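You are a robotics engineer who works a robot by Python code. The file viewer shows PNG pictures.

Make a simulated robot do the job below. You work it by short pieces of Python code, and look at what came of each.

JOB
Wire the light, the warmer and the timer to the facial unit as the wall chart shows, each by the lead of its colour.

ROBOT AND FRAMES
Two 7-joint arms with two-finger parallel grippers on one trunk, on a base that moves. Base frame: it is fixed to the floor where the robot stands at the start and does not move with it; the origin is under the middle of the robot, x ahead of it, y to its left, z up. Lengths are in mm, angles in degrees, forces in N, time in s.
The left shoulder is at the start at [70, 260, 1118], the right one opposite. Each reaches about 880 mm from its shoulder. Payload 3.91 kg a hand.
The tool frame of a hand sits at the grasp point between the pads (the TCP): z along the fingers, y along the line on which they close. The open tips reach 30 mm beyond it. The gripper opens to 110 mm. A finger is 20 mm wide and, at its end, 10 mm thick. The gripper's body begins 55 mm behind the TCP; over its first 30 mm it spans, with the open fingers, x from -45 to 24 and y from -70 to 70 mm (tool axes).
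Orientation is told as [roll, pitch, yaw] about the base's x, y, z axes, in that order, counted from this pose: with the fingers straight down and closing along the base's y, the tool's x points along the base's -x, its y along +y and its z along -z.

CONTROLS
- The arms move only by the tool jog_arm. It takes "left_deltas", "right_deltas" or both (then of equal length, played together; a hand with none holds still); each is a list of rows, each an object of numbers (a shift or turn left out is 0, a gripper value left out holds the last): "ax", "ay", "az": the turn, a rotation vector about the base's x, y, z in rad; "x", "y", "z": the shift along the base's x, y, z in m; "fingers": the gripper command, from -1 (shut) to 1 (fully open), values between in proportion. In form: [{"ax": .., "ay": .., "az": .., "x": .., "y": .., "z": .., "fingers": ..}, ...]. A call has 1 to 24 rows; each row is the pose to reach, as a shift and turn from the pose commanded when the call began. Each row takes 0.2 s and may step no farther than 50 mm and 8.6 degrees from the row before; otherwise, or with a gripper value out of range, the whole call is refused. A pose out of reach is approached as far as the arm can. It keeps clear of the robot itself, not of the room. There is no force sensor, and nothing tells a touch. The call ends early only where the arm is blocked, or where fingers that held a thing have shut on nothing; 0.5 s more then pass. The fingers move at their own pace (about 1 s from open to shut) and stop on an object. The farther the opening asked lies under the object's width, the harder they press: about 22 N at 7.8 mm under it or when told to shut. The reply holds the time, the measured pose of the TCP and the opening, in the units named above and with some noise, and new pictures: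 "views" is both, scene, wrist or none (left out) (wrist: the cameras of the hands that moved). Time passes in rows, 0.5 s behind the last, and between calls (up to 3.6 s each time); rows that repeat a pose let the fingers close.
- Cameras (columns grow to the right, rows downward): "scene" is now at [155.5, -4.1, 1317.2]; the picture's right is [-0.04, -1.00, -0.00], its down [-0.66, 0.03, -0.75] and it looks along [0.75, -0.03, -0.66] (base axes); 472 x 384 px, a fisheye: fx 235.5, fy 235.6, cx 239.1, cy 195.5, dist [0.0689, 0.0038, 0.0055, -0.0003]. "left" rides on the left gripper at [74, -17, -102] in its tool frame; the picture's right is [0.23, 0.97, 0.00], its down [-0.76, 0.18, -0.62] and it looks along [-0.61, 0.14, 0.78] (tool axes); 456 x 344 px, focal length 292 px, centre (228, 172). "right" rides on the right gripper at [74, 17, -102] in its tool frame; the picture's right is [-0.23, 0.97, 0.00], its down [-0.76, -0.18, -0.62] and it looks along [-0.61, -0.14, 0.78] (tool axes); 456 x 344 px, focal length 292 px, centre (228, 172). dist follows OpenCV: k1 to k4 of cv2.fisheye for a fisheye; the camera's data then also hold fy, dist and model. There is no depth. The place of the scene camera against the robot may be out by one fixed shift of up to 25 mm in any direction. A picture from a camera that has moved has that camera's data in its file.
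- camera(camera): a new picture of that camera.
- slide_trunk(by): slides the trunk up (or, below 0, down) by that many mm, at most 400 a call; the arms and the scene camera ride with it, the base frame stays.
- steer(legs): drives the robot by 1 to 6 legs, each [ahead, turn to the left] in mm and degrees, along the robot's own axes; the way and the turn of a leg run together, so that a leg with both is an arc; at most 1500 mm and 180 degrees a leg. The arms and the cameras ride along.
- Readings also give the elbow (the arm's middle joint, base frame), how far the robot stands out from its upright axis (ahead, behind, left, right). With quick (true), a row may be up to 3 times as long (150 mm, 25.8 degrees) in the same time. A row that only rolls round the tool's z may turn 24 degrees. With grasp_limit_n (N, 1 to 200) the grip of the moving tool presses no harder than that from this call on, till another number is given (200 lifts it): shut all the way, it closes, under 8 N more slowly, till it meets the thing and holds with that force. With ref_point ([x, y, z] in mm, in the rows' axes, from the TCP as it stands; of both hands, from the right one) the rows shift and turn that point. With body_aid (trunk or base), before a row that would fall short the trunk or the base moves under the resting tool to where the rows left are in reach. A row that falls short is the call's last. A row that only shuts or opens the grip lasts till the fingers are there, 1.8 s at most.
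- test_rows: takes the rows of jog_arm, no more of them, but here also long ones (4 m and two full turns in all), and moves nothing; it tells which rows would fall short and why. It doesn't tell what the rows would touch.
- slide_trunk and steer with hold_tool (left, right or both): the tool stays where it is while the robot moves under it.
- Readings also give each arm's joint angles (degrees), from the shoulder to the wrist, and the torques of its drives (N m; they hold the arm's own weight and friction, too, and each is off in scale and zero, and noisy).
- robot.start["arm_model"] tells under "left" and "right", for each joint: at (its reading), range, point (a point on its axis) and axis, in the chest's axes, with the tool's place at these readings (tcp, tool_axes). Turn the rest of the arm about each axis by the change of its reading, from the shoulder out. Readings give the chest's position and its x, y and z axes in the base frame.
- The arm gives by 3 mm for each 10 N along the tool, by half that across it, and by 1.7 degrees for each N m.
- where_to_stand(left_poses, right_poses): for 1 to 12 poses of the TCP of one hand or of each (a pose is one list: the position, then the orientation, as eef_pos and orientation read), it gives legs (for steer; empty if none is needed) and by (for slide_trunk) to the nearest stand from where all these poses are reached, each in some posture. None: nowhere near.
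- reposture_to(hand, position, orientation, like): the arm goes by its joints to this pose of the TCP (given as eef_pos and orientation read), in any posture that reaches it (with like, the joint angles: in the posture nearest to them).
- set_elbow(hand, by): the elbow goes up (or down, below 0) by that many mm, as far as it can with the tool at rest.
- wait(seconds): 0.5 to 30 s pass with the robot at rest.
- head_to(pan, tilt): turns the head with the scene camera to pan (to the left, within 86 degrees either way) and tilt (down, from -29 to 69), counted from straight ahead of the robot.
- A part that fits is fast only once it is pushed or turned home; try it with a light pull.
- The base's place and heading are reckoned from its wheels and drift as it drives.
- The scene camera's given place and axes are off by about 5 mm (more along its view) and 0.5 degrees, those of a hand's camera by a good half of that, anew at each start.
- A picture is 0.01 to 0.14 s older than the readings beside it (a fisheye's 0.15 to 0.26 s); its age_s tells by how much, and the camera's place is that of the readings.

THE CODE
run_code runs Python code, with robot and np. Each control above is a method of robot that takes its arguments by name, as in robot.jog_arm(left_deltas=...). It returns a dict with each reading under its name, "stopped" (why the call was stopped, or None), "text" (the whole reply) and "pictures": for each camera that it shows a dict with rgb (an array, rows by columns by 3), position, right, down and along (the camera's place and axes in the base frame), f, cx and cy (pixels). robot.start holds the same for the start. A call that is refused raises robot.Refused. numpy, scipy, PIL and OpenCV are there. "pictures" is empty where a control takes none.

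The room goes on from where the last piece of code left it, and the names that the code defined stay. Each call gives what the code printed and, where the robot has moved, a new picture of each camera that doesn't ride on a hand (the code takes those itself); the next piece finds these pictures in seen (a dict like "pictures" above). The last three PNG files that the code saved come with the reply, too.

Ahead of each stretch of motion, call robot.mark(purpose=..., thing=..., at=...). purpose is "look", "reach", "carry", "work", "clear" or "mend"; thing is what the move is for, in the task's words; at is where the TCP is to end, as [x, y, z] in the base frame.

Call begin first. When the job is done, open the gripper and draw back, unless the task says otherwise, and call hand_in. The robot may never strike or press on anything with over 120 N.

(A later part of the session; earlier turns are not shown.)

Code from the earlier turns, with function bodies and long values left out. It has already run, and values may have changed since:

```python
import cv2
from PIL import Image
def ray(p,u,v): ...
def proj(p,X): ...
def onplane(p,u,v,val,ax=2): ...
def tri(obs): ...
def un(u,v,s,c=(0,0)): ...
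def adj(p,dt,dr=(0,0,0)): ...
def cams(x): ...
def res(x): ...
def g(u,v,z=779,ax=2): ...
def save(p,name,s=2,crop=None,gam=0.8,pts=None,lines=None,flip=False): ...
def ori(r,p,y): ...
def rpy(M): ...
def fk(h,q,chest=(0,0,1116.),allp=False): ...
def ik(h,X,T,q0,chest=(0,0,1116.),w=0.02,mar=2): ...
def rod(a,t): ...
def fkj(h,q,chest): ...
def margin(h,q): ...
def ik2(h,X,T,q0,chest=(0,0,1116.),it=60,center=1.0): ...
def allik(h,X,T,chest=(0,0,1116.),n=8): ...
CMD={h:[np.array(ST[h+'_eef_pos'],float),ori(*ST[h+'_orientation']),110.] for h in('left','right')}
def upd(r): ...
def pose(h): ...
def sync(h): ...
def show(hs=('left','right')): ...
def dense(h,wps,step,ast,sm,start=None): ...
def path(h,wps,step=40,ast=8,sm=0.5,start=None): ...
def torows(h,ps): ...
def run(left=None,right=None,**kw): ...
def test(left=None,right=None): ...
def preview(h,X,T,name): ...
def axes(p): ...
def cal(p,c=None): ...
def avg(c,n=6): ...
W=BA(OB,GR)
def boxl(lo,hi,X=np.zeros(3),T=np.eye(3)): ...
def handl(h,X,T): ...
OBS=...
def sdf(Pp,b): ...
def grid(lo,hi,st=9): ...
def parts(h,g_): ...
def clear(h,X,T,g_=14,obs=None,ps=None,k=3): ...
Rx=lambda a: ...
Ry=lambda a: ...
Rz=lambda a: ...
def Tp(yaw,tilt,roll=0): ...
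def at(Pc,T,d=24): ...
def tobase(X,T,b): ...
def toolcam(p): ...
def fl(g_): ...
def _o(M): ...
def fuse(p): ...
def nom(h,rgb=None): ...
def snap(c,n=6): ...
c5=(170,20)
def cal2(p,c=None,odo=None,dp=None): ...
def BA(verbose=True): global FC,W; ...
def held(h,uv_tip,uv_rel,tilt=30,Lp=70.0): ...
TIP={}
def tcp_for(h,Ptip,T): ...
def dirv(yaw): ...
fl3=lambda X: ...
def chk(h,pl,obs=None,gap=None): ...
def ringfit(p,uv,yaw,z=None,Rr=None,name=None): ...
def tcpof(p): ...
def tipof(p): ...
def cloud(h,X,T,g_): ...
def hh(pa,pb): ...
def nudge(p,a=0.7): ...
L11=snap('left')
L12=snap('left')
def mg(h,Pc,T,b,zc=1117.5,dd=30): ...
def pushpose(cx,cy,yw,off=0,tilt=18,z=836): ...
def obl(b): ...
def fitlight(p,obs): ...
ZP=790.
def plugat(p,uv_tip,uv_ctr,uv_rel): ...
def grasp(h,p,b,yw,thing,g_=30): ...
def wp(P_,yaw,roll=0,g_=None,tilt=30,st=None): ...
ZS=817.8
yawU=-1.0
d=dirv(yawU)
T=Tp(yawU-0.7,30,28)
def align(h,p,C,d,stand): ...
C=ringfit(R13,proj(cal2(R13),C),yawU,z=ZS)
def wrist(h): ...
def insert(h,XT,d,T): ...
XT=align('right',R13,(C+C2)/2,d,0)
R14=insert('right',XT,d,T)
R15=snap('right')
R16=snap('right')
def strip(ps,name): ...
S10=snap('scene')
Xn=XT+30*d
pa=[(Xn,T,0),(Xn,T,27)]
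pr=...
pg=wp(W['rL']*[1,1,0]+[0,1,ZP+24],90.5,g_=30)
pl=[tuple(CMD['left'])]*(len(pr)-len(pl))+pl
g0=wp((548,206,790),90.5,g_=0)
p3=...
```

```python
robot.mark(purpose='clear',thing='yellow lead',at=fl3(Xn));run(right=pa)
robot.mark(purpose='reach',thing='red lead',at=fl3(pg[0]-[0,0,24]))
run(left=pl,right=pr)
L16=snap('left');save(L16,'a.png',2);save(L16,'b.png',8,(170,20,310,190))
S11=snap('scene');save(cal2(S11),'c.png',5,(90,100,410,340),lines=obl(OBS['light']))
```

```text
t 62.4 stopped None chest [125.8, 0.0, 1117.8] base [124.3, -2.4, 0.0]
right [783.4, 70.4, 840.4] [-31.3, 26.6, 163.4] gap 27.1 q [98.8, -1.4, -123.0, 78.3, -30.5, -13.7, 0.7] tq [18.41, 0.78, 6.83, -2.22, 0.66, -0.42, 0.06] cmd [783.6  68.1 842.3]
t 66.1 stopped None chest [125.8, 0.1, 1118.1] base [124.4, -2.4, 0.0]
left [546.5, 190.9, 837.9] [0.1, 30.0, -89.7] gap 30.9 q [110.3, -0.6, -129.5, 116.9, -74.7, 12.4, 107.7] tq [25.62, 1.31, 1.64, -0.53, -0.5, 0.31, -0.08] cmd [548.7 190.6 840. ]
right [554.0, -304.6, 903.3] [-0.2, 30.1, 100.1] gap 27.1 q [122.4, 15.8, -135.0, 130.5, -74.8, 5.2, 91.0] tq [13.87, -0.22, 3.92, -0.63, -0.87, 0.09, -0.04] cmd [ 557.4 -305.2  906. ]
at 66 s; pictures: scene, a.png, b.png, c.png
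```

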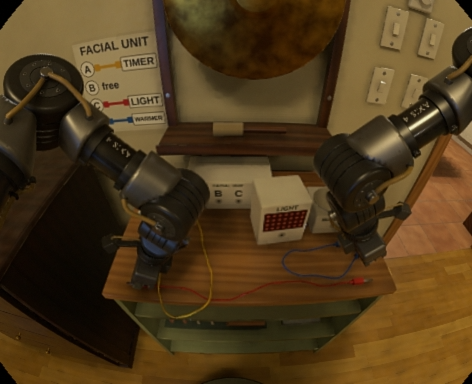

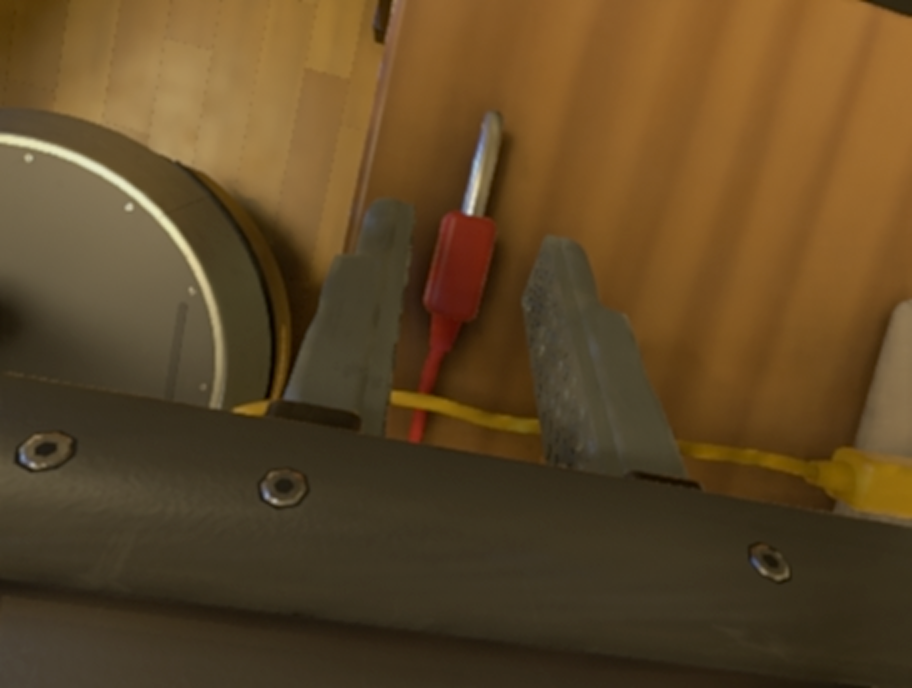

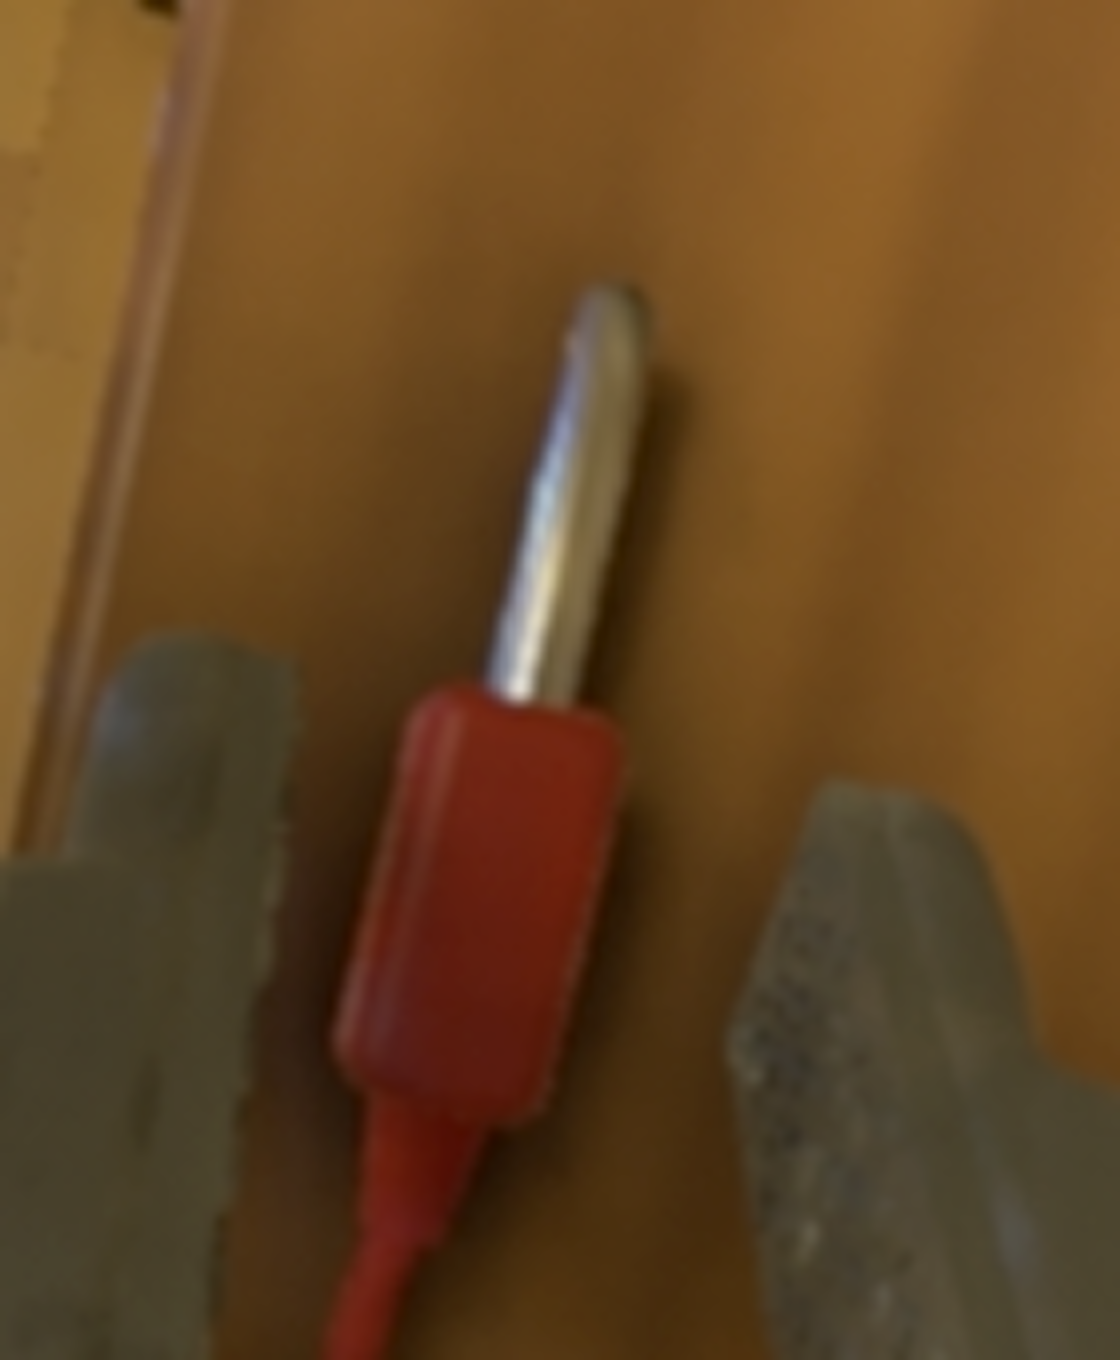

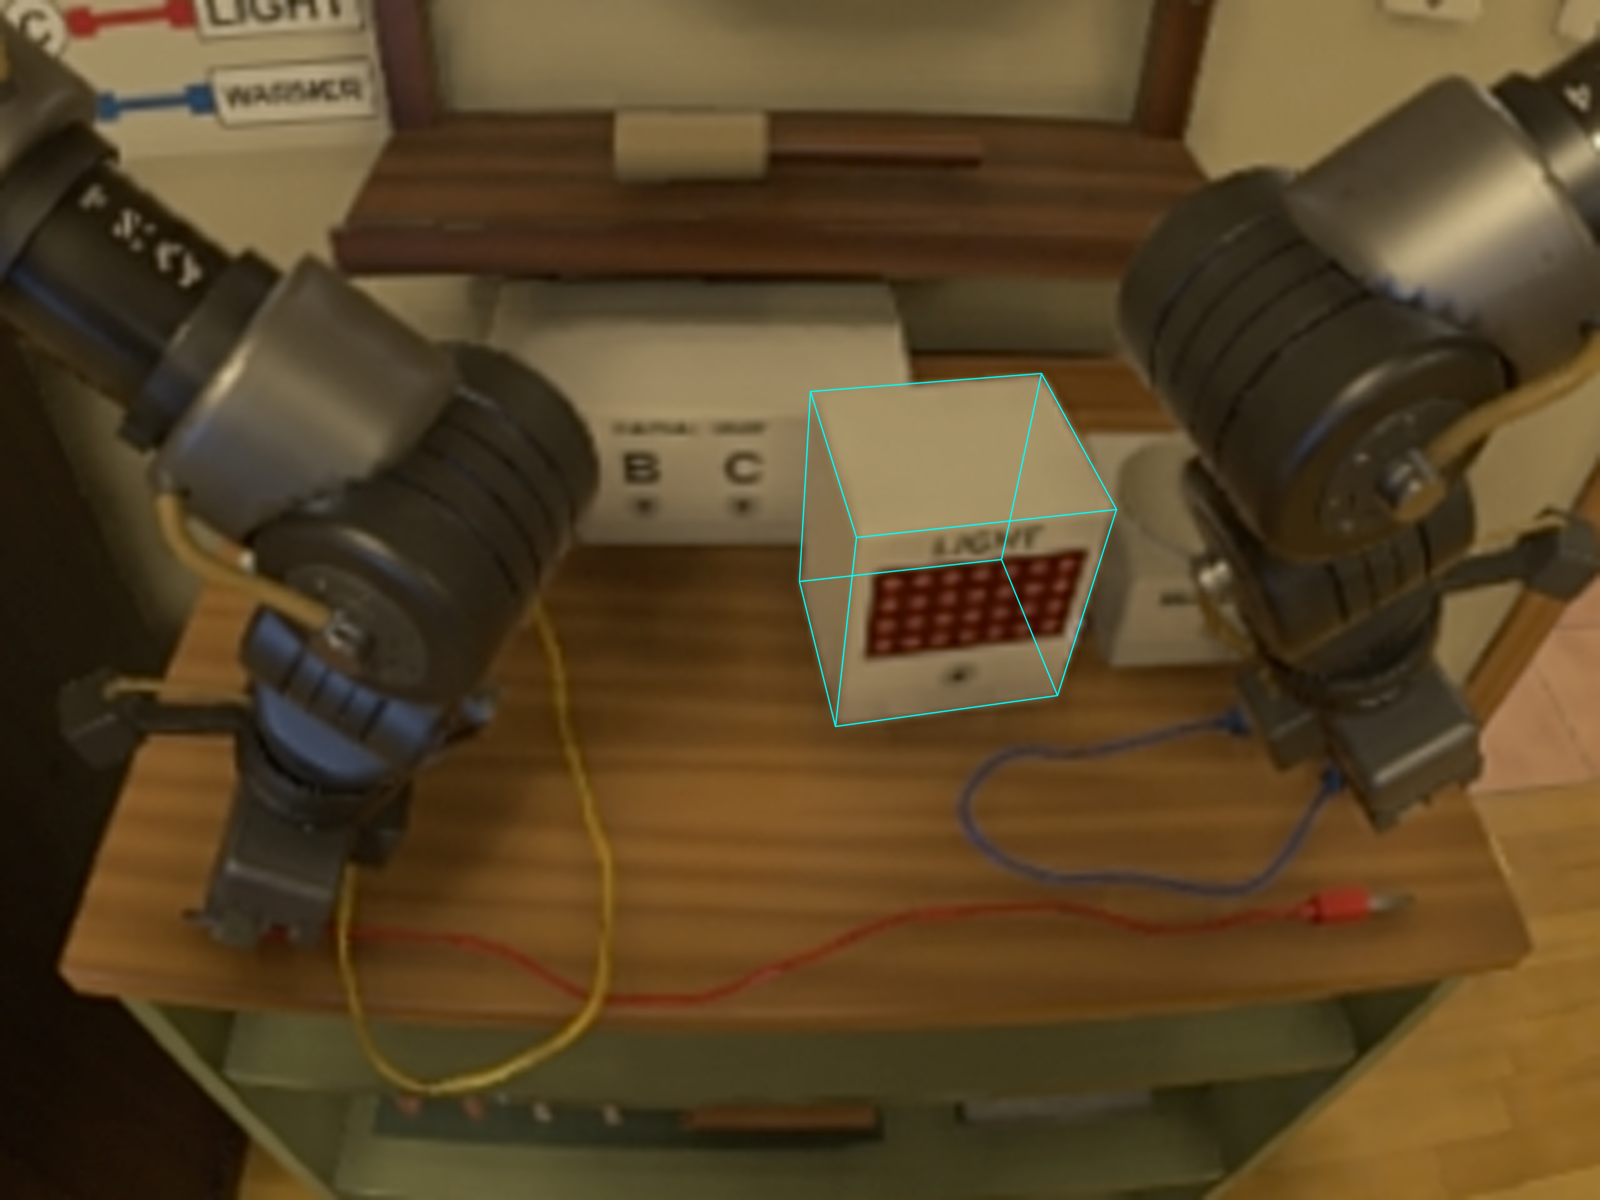

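```python
b,yw=plugat(L16,un(621,283,8,c5),un(480,906,8,c5),un(399,1241,8,c5))
L17=grasp('left',L16,b,yw,'red lead');save(L17,'a.png',8,(170,20,310,190))
p3=path('left',[wp((534,207,808),92),wp((462,200,835),105,tilt=20),wp((442,165,895),100,tilt=15),wp((470,105,960),75,tilt=15)],step=34)
r=test(left=p3)
if 'every row' in r['text']:
    robot.mark(purpose='carry',thing='red lead',at=[745,-25,840])
    run(left=p3);S12=snap('scene');save(cal2(S12),'b.png',4,(20,100,410,360));L18=snap('left');save(L18,'c.png',2)
```

```text
plug [547.5 202.1 790. ] yaw 89.3 len 69.5 tip 44.3
offset [-1.8  0.6 -1.9] [-0.  -0.1 -0.1]
t 67.5 stopped None chest [125.9, -0.2, 1118.1] base [124.4, -2.4, 0.0]
left [549.2, 188.4, 816.4] [-0.1, 30.1, -90.6] gap 14.1 q [107.3, -1.6, -130.8, 114.8, -74.4, 10.0, 106.9] tq [27.13, 0.0, 2.11, -0.14, -0.59, 0.25, -0.15] cmd [547.4 188.1 816. ]
every row is in reach
t 70.0 stopped None chest [124.9, -2.2, 1117.6] base [124.4, -2.4, 0.0]
left [467.2, 96.2, 991.3] [-0.1, 15.1, -105.0] gap 14.0 q [132.1, 2.2, -104.6, 132.6, -66.9, 28.9, 111.0] tq [19.34, 2.88, 2.14, -2.88, -0.23, 0.21, -0.01] cmd [468.   97.5 989. ]
at 70 s; pictures: scene, a.png, b.png, c.png
```

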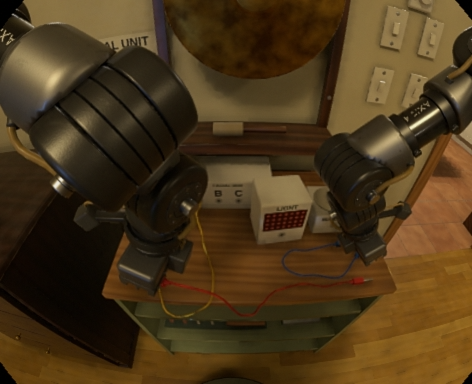

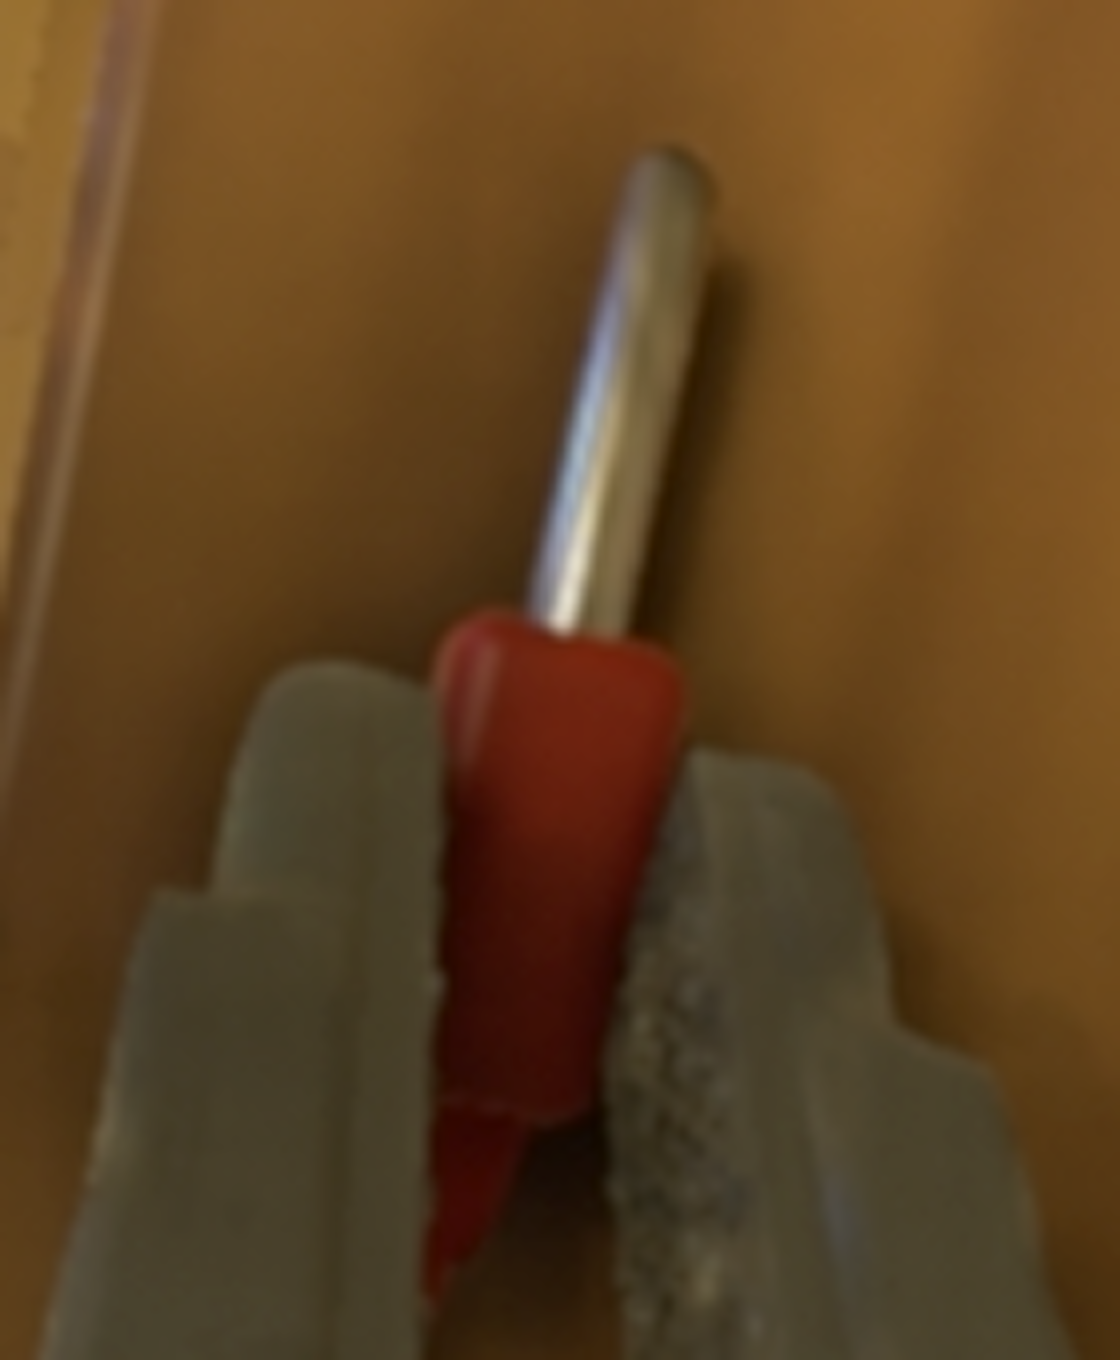

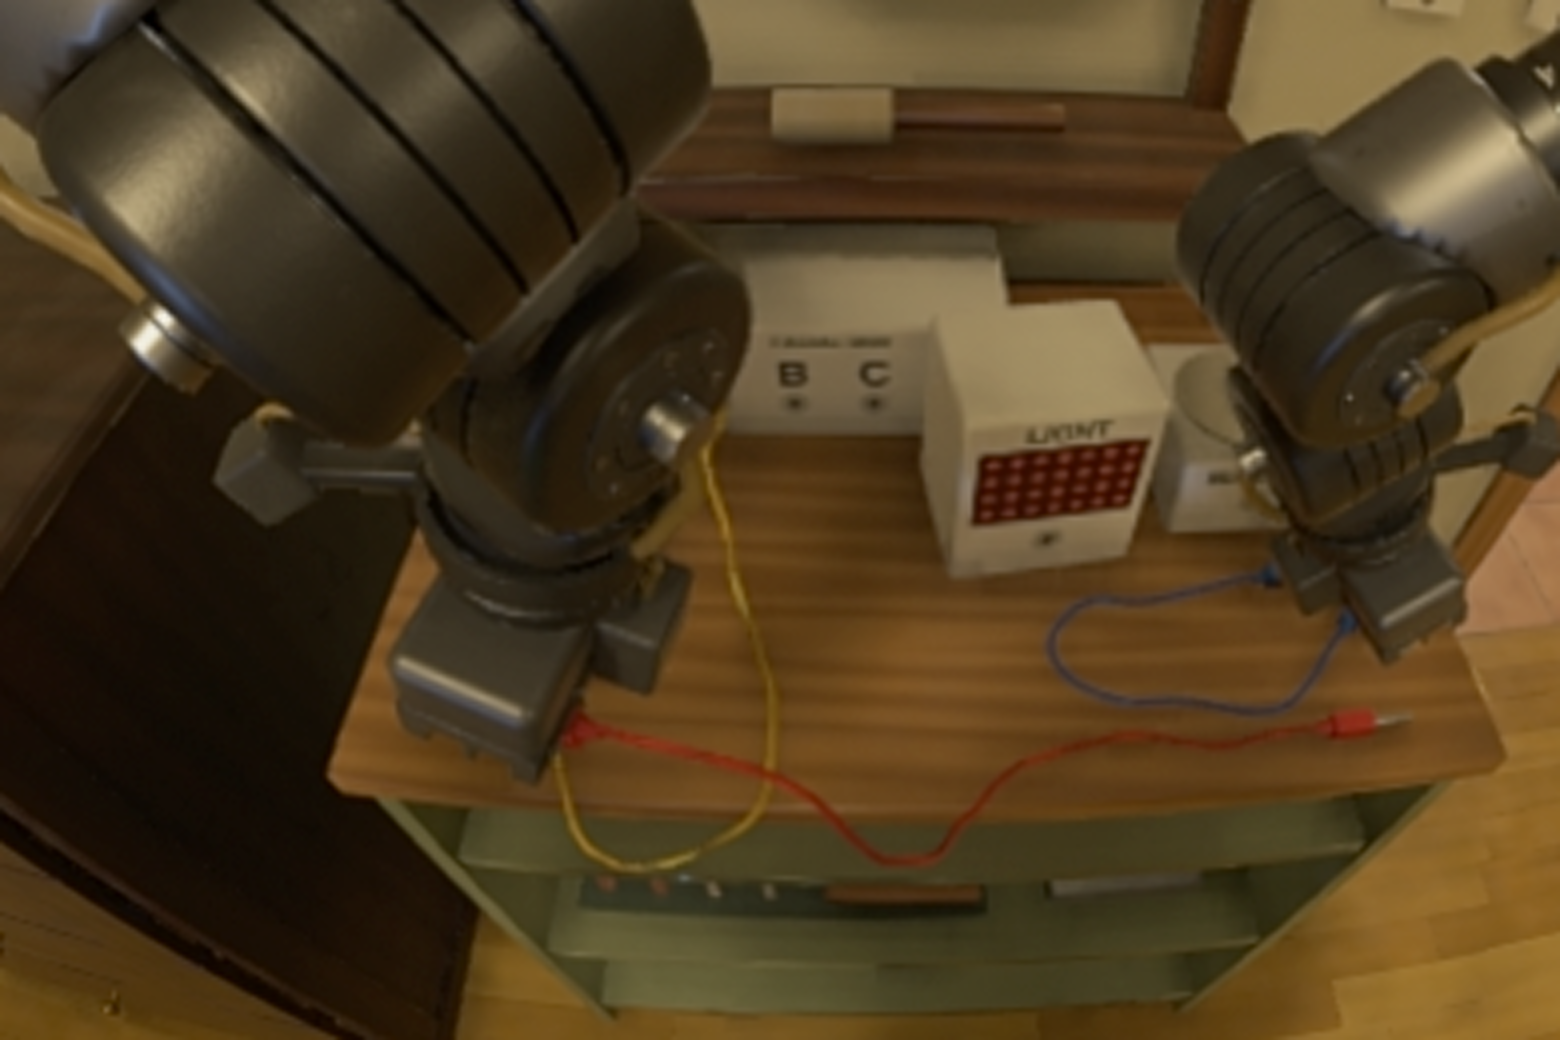

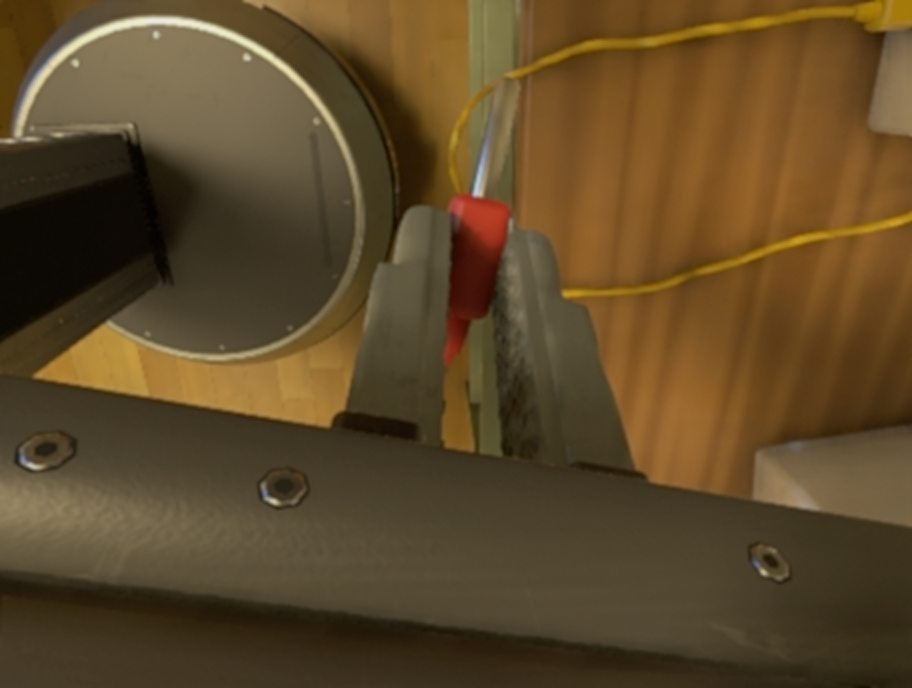

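```python
TIP['left']=held('left',un(677,143,8,c5),un(440,1270,8,c5));print(tipof(L17))
nudge(L18,0.4)
d=dirv(yawU);T=Tp(yawU+1.0,30,-28);SC=np.array([813.2,-37.8,ZS])
X=tcp_for('left',SC-7*d,T)
pl=path('left',[wp((600,75,945),38,-8,tilt=24),wp((700,-10,868),2,-25),(X-14*d,T,0,25),(X,T,0,12)])
chk('left',pl);print(min(hh(p,CMD['right']) for p in pl));print(clear('left',X+38*d,T,27,k=6));r=test(left=pl)
if 'every row' in r['text']:
    robot.mark(purpose='carry',thing='red lead',at=fl3(X))
    run(left=pl);L19=snap('left');save(cal2(L19),'a.png',10,(190,0,310,110),pts=[SC,tipof(L19)])
    S13=snap('scene');save(cal2(S13),'b.png',5,(90,100,410,340))
    C=ringfit(L19,proj(cal2(L19),SC),yawU,z=ZS);C2=ringfit(L19,proj(cal2(L19),C),yawU,Rr=10.78);print(tipof(L19))
```

```text
tip [37.6 -0.1 50.6] rel [-23.1   0.2  15.6] height over finger tip centre 0.9, ahead 42.8
[549.3 246.7 791.2]
offset [-0.5 -0.6  2.7] [0.1 0.1 0.1]
left clearance [(19, 'fing', 'light', 14), (19, 'fing', 'light', 15), (21, 'body', 'light', 15), (21, 'fing', 'light', 13)] 16
140
[(2, 'fing', 'unit'), (11, 'cam', 'shelf'), (14, 'fing', 'light'), (16, 'body', 'light'), (19, 'fing', 'table'), (30, 'cam', 'unit')]
every row is in reach
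t 73.7 stopped None chest [126.4, 0.3, 1116.9] base [124.4, -2.4, 0.0]
left [749.3, -27.4, 841.6] [31.9, 26.0, -164.6] gap 14.0 q [99.8, 7.1, -122.0, 91.8, -29.9, -19.6, -0.8] tq [30.85, 0.64, 4.87, -1.52, 1.11, -0.4, -0.22] cmd [748.4 -26.  839.9]
ring [813.8 -37.4 817.8] R 10.98 n 90 med res 0.06 px [254.8  25.7]
ring [812.8 -35.7 820.1] R 10.78 n 90 med res 0.05 px [254.8  25.7]
[808.2 -37.5 819.1]
at 74 s; pictures: scene, a.png, b.png
```

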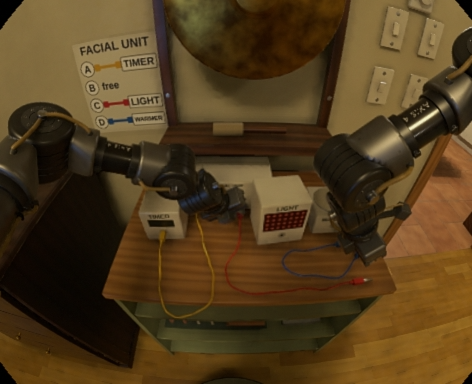

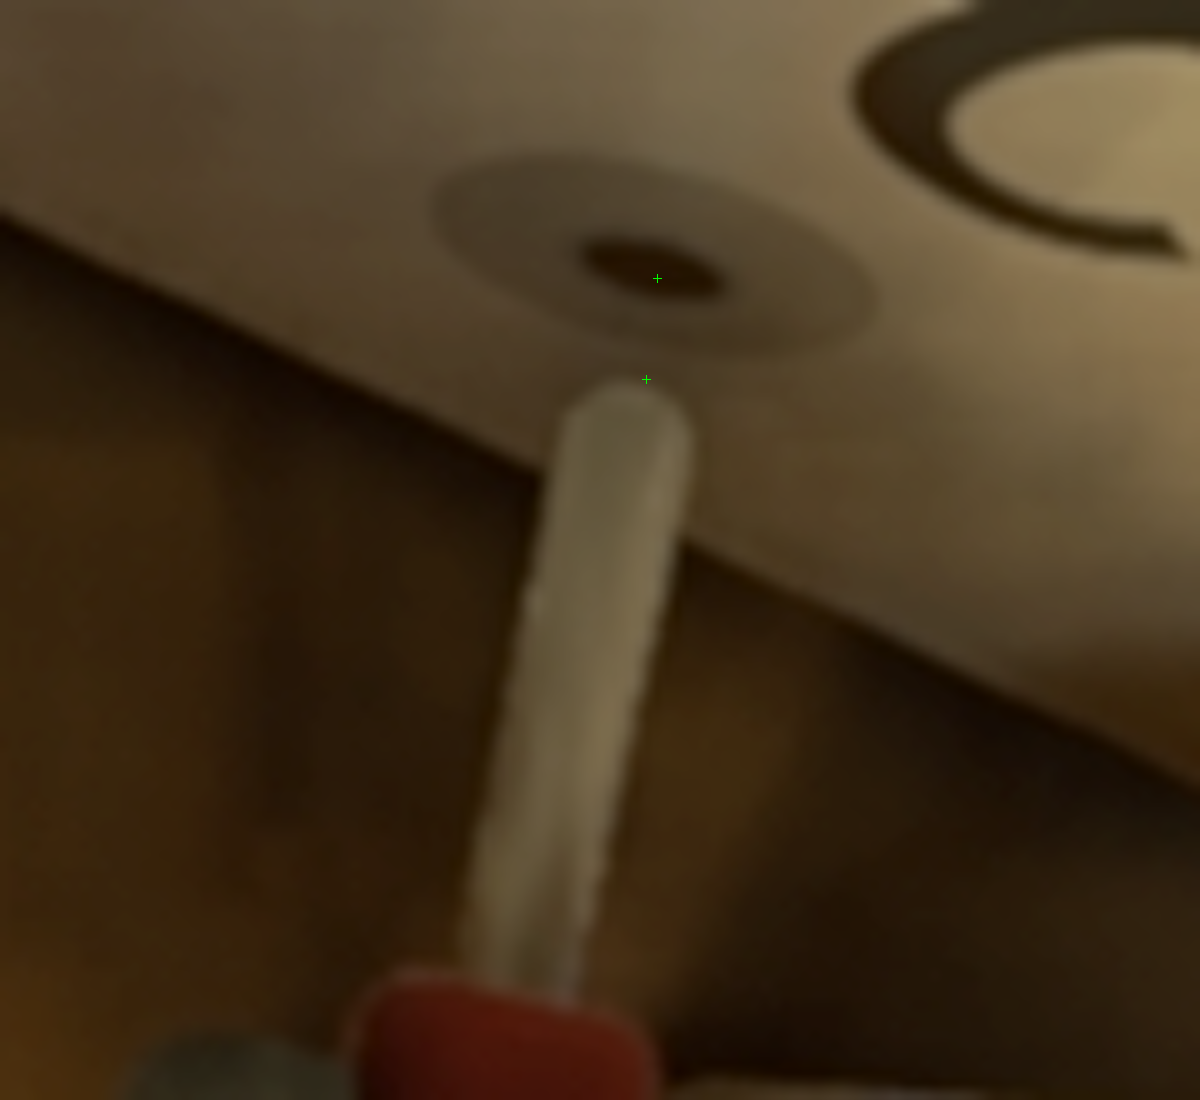

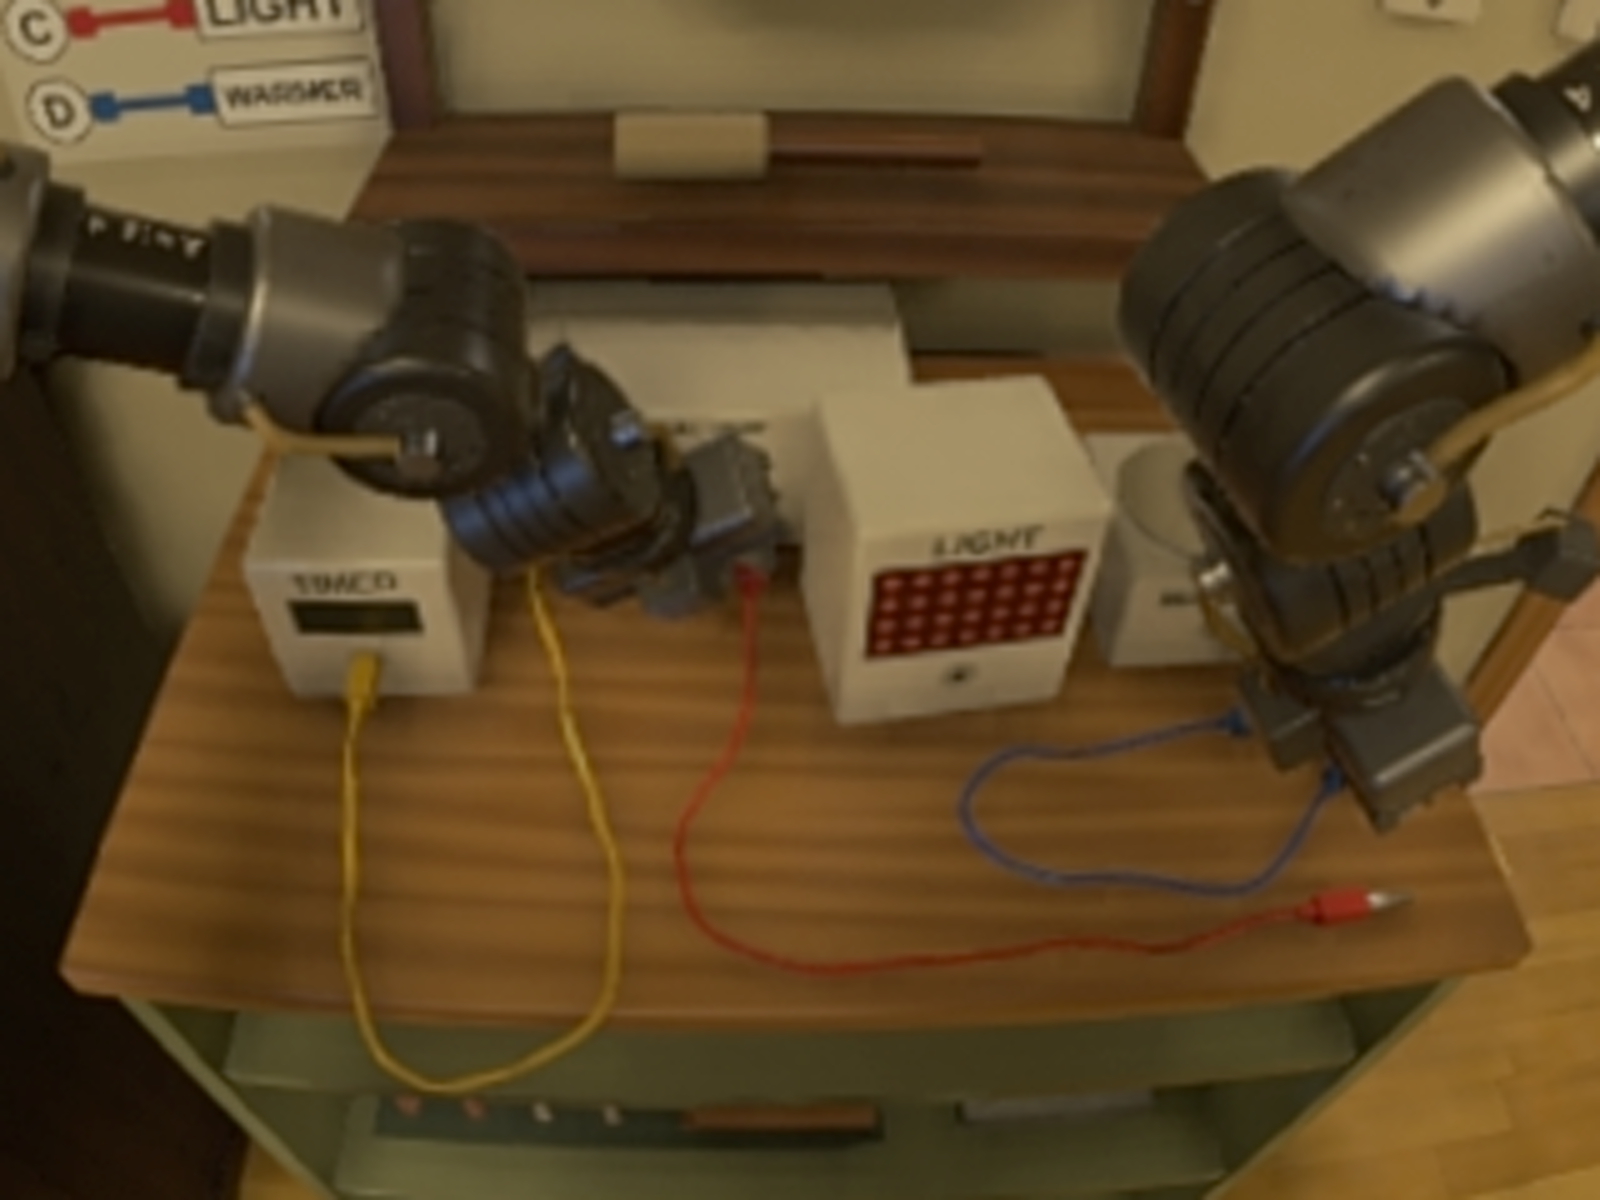

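```python
def settip(h,uv,hgt):
    o,d1=ray(cal(nom(h)),*uv);up=np.array([.5,0,-.8660254]);TIP[h]=o+d1*((hgt-(o-[0,0,30])@up)/(d1@up));print('TIP',TIP[h])
settip('left',un(638,380,10,(190,0)),0.2)
def insert(h,XT,d,T,end=37.5):
    w0=wrist(h)
    run(**{h:[(XT+s_*d,T,0) for s_ in(-2.5,1,4,8)]})
    dw=np.linalg.norm(wrist(h)-w0);print('wrist torque change %.2f'%dw)
    if dw<0.9:
        run(**{h:[(XT+s_*d,T,0) for s_ in(15,22,28,33,end)]});print('wrist torque change %.2f'%np.linalg.norm(wrist(h)-w0))
    return snap(h)
XT=align('left',L19,.35*C+.65*C2,d,0)
robot.mark(purpose='work',thing='red lead into socket C',at=fl3(XT+29*d))
L20=insert('left',XT,d,T);save(cal2(L20),'a.png',8,(170,20,320,170),pts=[C]);print(tipof(L20))
```

```text
TIP [37.3 -0.3 51.3]
err [4.9 1.3 0.9]
t 74.8 stopped None chest [126.2, 0.3, 1116.9] base [124.4, -2.4, 0.1]
left [762.1, -25.1, 842.7] [31.5, 26.0, -164.5] gap 14.0 q [99.5, 6.9, -121.9, 88.8, -29.8, -17.4, -2.0] tq [31.67, -0.82, 4.91, -2.3, 1.58, -0.17, -0.2] cmd [761.2 -24.8 840.9]
wrist torque change 0.52
t 76.1 stopped None chest [124.5, -0.8, 1119.1] base [124.3, -2.4, 0.1]
left [784.4, -24.7, 842.3] [31.3, 25.6, -165.0] gap 14.0 q [98.6, 5.9, -121.8, 82.4, -29.3, -12.3, -5.0] tq [36.47, 0.02, 5.27, -7.55, 2.37, -2.18, -0.23] cmd [790.7 -25.3 840.9]
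wrist torque change 2.18
[842.7 -36.4 818.6]
at 76 s; pictures: scene, a.png
```

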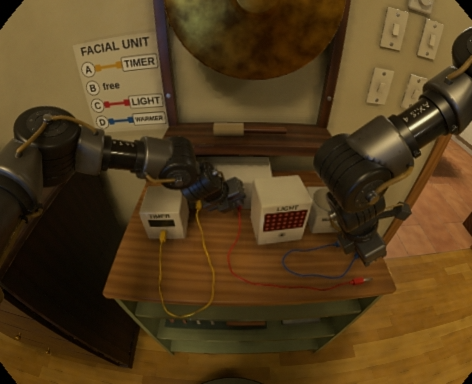

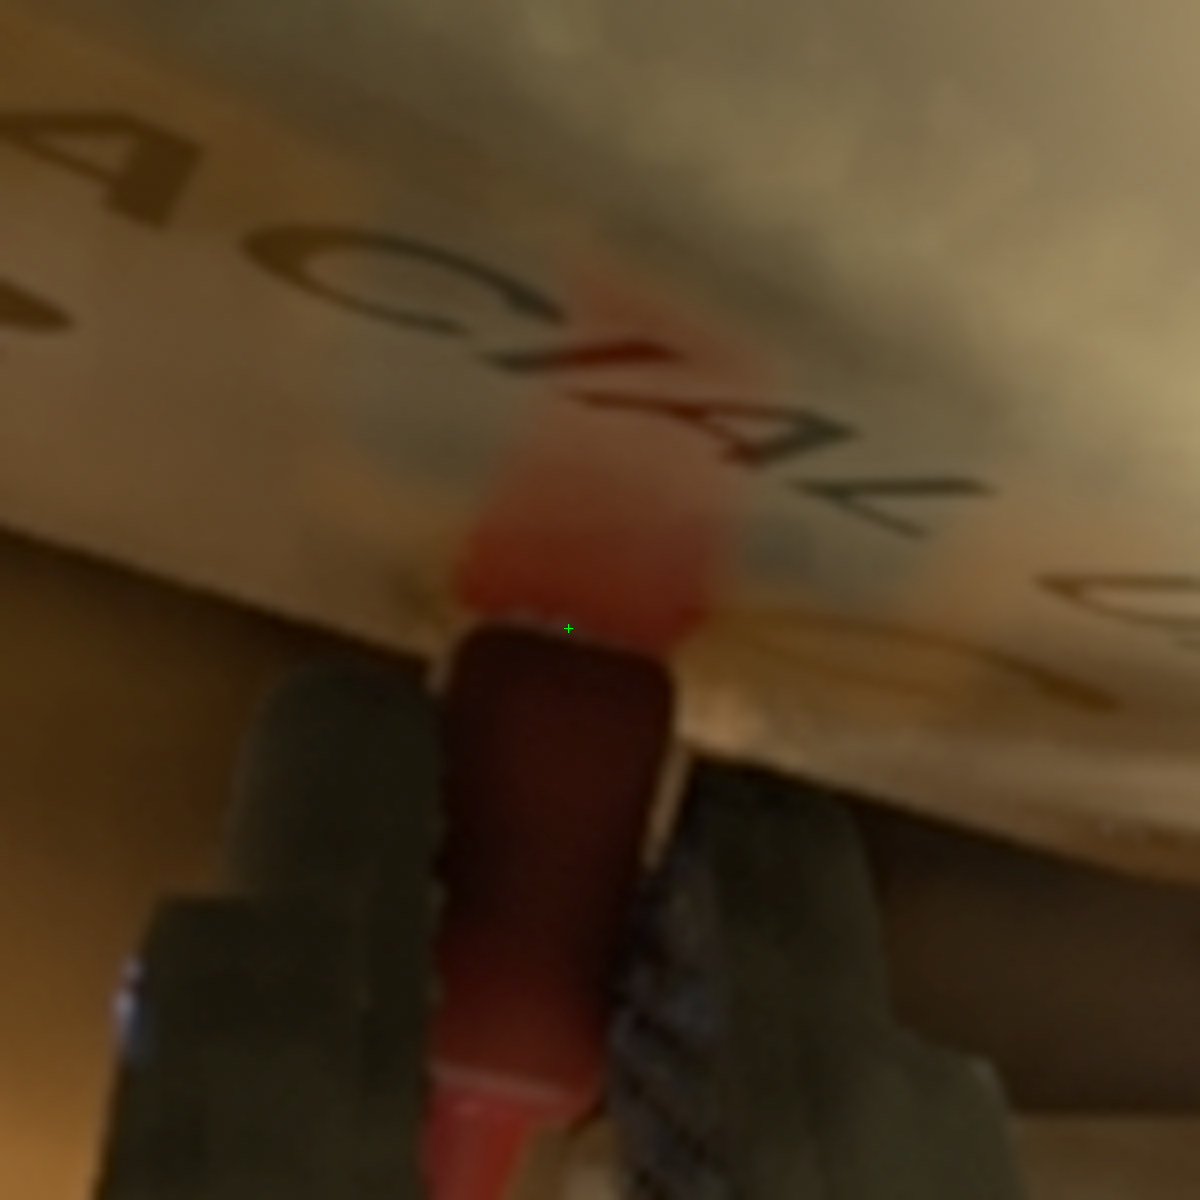

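```python
run(left=[(XT+s_*d,T,0) for s_ in(32,27.5)])
L21=snap('left');print(tipof(L21));strip([L20,L21],'a.png')
OBS['Cplug']=[792,-36.5,42,18,809,827,-1]
Xn=XT+30*d
pa=[(Xn,T,0),(Xn,T,27)]
lc=np.array([734.6,-142.3,0]);Ml=Rz(6.8)
def hook(P_,yw):
    T_=Tp(yw,32);return np.array(P_,float)-T_@np.array([10,-55,30]),T_,110.
print(Tp(-94,32)[:,1])
H0=lc+Ml@np.array([55+4,65-15,842]);H1=lc+Ml@np.array([55-47,65-15+12,842])
h0=hook(H0,-94.5);h1=hook(H1,-84)
hpre=(h0[0]-26*dirv(-94.5)+[0,0,22],h0[1],110.)
pl=path('left',[(Xn-50*T[:,2],T,34),(hpre[0]+[-22,14,22],Tp(-50,32,-14),75),(hpre[0]+[-6,8,10],Tp(-85,32),108),hpre,(*h0,12)],start=pa[-1])
pp=path('left',[(*h1,10)],start=h0,sm=0.3)
for i,p in enumerate(pl):print(i,clear('left',*p,k=4))
r=test(left=pl+pp)
```

```text
t 76.9 stopped None chest [126.5, -0.2, 1117.4] base [124.7, -2.4, 0.0]
left [784.1, -25.1, 842.5] [31.7, 26.4, -164.3] gap 14.0 q [98.6, 6.2, -121.6, 83.9, -29.3, -14.5, -4.5] tq [31.54, -2.61, 5.77, 0.93, 1.5, 0.86, -0.12] cmd [780.7 -25.2 840.9]
[842.5 -36.1 819.4]
[-1.   0.1 -0. ]
0 [(2, 'fing', 'Cplug'), (9, 'fing', 'unit'), (13, 'cam', 'shelf'), (14, 'fing', 'light')]
1 [(17, 'fing', 'Cplug'), (20, 'cam', 'shelf'), (23, 'fing', 'light'), (23, 'fing', 'unit')]
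2 [(26, 'cam', 'shelf'), (27, 'fing', 'light'), (31, 'fing', 'Cplug'), (34, 'fing', 'unit')]
3 [(23, 'fing', 'light'), (25, 'cam', 'shelf'), (36, 'fing', 'Cplug'), (38, 'fing', 'unit')]
4 [(19, 'fing', 'light'), (25, 'cam', 'shelf'), (40, 'fing', 'Cplug'), (41, 'fing', 'unit')]
5 [(16, 'fing', 'light'), (26, 'cam', 'shelf'), (43, 'fing', 'Cplug'), (44, 'fing', 'unit')]
6 [(13, 'fing', 'light'), (29, 'cam', 'shelf'), (46, 'fing', 'unit'), (47, 'fing', 'Cplug')]
7 [(13, 'fing', 'light'), (34, 'cam', 'shelf'), (49, 'fing', 'Cplug'), (49, 'fing', 'unit')]
8 [(13, 'fing', 'light'), (40, 'cam', 'shelf'), (48, 'fing', 'unit'), (50, 'fing', 'Cplug')]
9 [(15, 'fing', 'light'), (40, 'fing', 'unit'), (42, 'cam', 'shelf'), (46, 'fing', 'Cplug')]
10 [(17, 'fing', 'light'), (32, 'fing', 'unit'), (42, 'fing', 'Cplug'), (44, 'cam', 'shelf')]
11 [(21, 'fing', 'light'), (24, 'fing', 'unit'), (39, 'fing', 'Cplug'), (40, 'fing', 'shelf')]
12 [(17, 'fing', 'unit'), (26, 'fing', 'light'), (31, 'fing', 'shelf'), (37, 'fing', 'Cplug')]
13 [(11, 'fing', 'unit'), (24, 'fing', 'shelf'), (26, 'fing', 'light'), (34, 'body', 'shelf')]
14 [(7, 'fing', 'unit'), (15, 'fing', 'light'), (22, 'fing', 'shelf'), (27, 'fing', 'Cplug')]
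15 [(5, 'fing', 'unit'), (8, 'fing', 'light'), (20, 'fing', 'Cplug'), (23, 'body', 'unit')]
16 [(5, 'fing', 'unit'), (6, 'fing', 'light'), (19, 'body', 'unit'), (19, 'fing', 'Cplug')]
17 [(4, 'fing', 'light'), (6, 'fing', 'unit'), (18, 'body', 'unit'), (21, 'body', 'light')]
18 [(4, 'fing', 'light'), (6, 'fing', 'unit'), (18, 'body', 'unit'), (19, 'body', 'light')]
every row is in reach
at 77 s; pictures: scene, a.png
```

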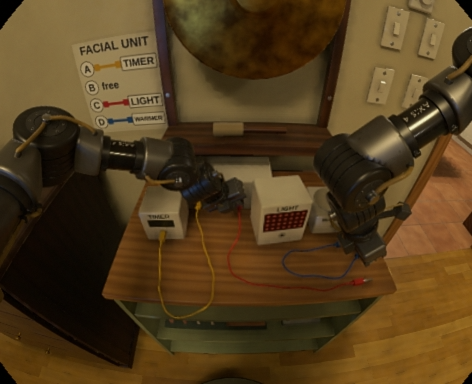

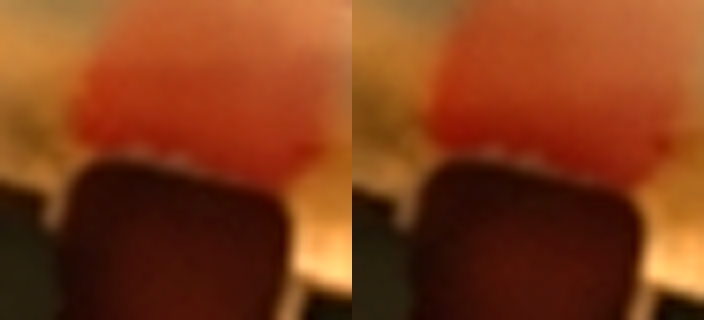

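```python
robot.mark(purpose='clear',thing='red lead',at=fl3(Xn));run(left=pa)
hpre=(hpre[0]+[-2,0,0],hpre[1],110.)
pl=path('left',[(Xn-50*T[:,2],T,34),(hpre[0]+[-22,18,22],Tp(-50,32,-14),75),(hpre[0]+[-6,8,10],Tp(-85,32),108),hpre])
robot.mark(purpose='reach',thing='light',at=fl3(h0[0]));run(left=pl)
L22=snap('left');save(cal2(L22),'a.png',3,lines=obl(OBS['light'])+obl(OBS['Cplug']))
S14=snap('scene');save(cal2(S14),'b.png',5,(90,100,410,340),lines=obl(OBS['light']))
```

```text
t 77.8 stopped None chest [126.6, -1.2, 1118.2] base [124.3, -2.4, 0.0]
left [783.0, -26.9, 840.4] [31.6, 26.4, -164.9] gap 27.0 q [98.4, 6.2, -121.6, 83.4, -29.0, -14.0, -5.2] tq [32.66, 0.44, 4.15, -1.72, 1.06, -0.25, -0.12] cmd [783.2 -25.2 840.9]
t 81.3 stopped None chest [126.4, -1.4, 1117.9] base [124.4, -2.4, 0.0]
left [736.3, -31.4, 887.1] [0.3, 32.1, 85.5] gap 109.0 q [105.0, 4.7, -126.4, 73.2, -24.7, 33.4, -97.1] tq [33.14, 0.45, 4.03, -3.34, 1.06, 0.26, -0.02] cmd [734.4 -31.1 884.1]
at 81 s; pictures: scene, a.png, b.png
```

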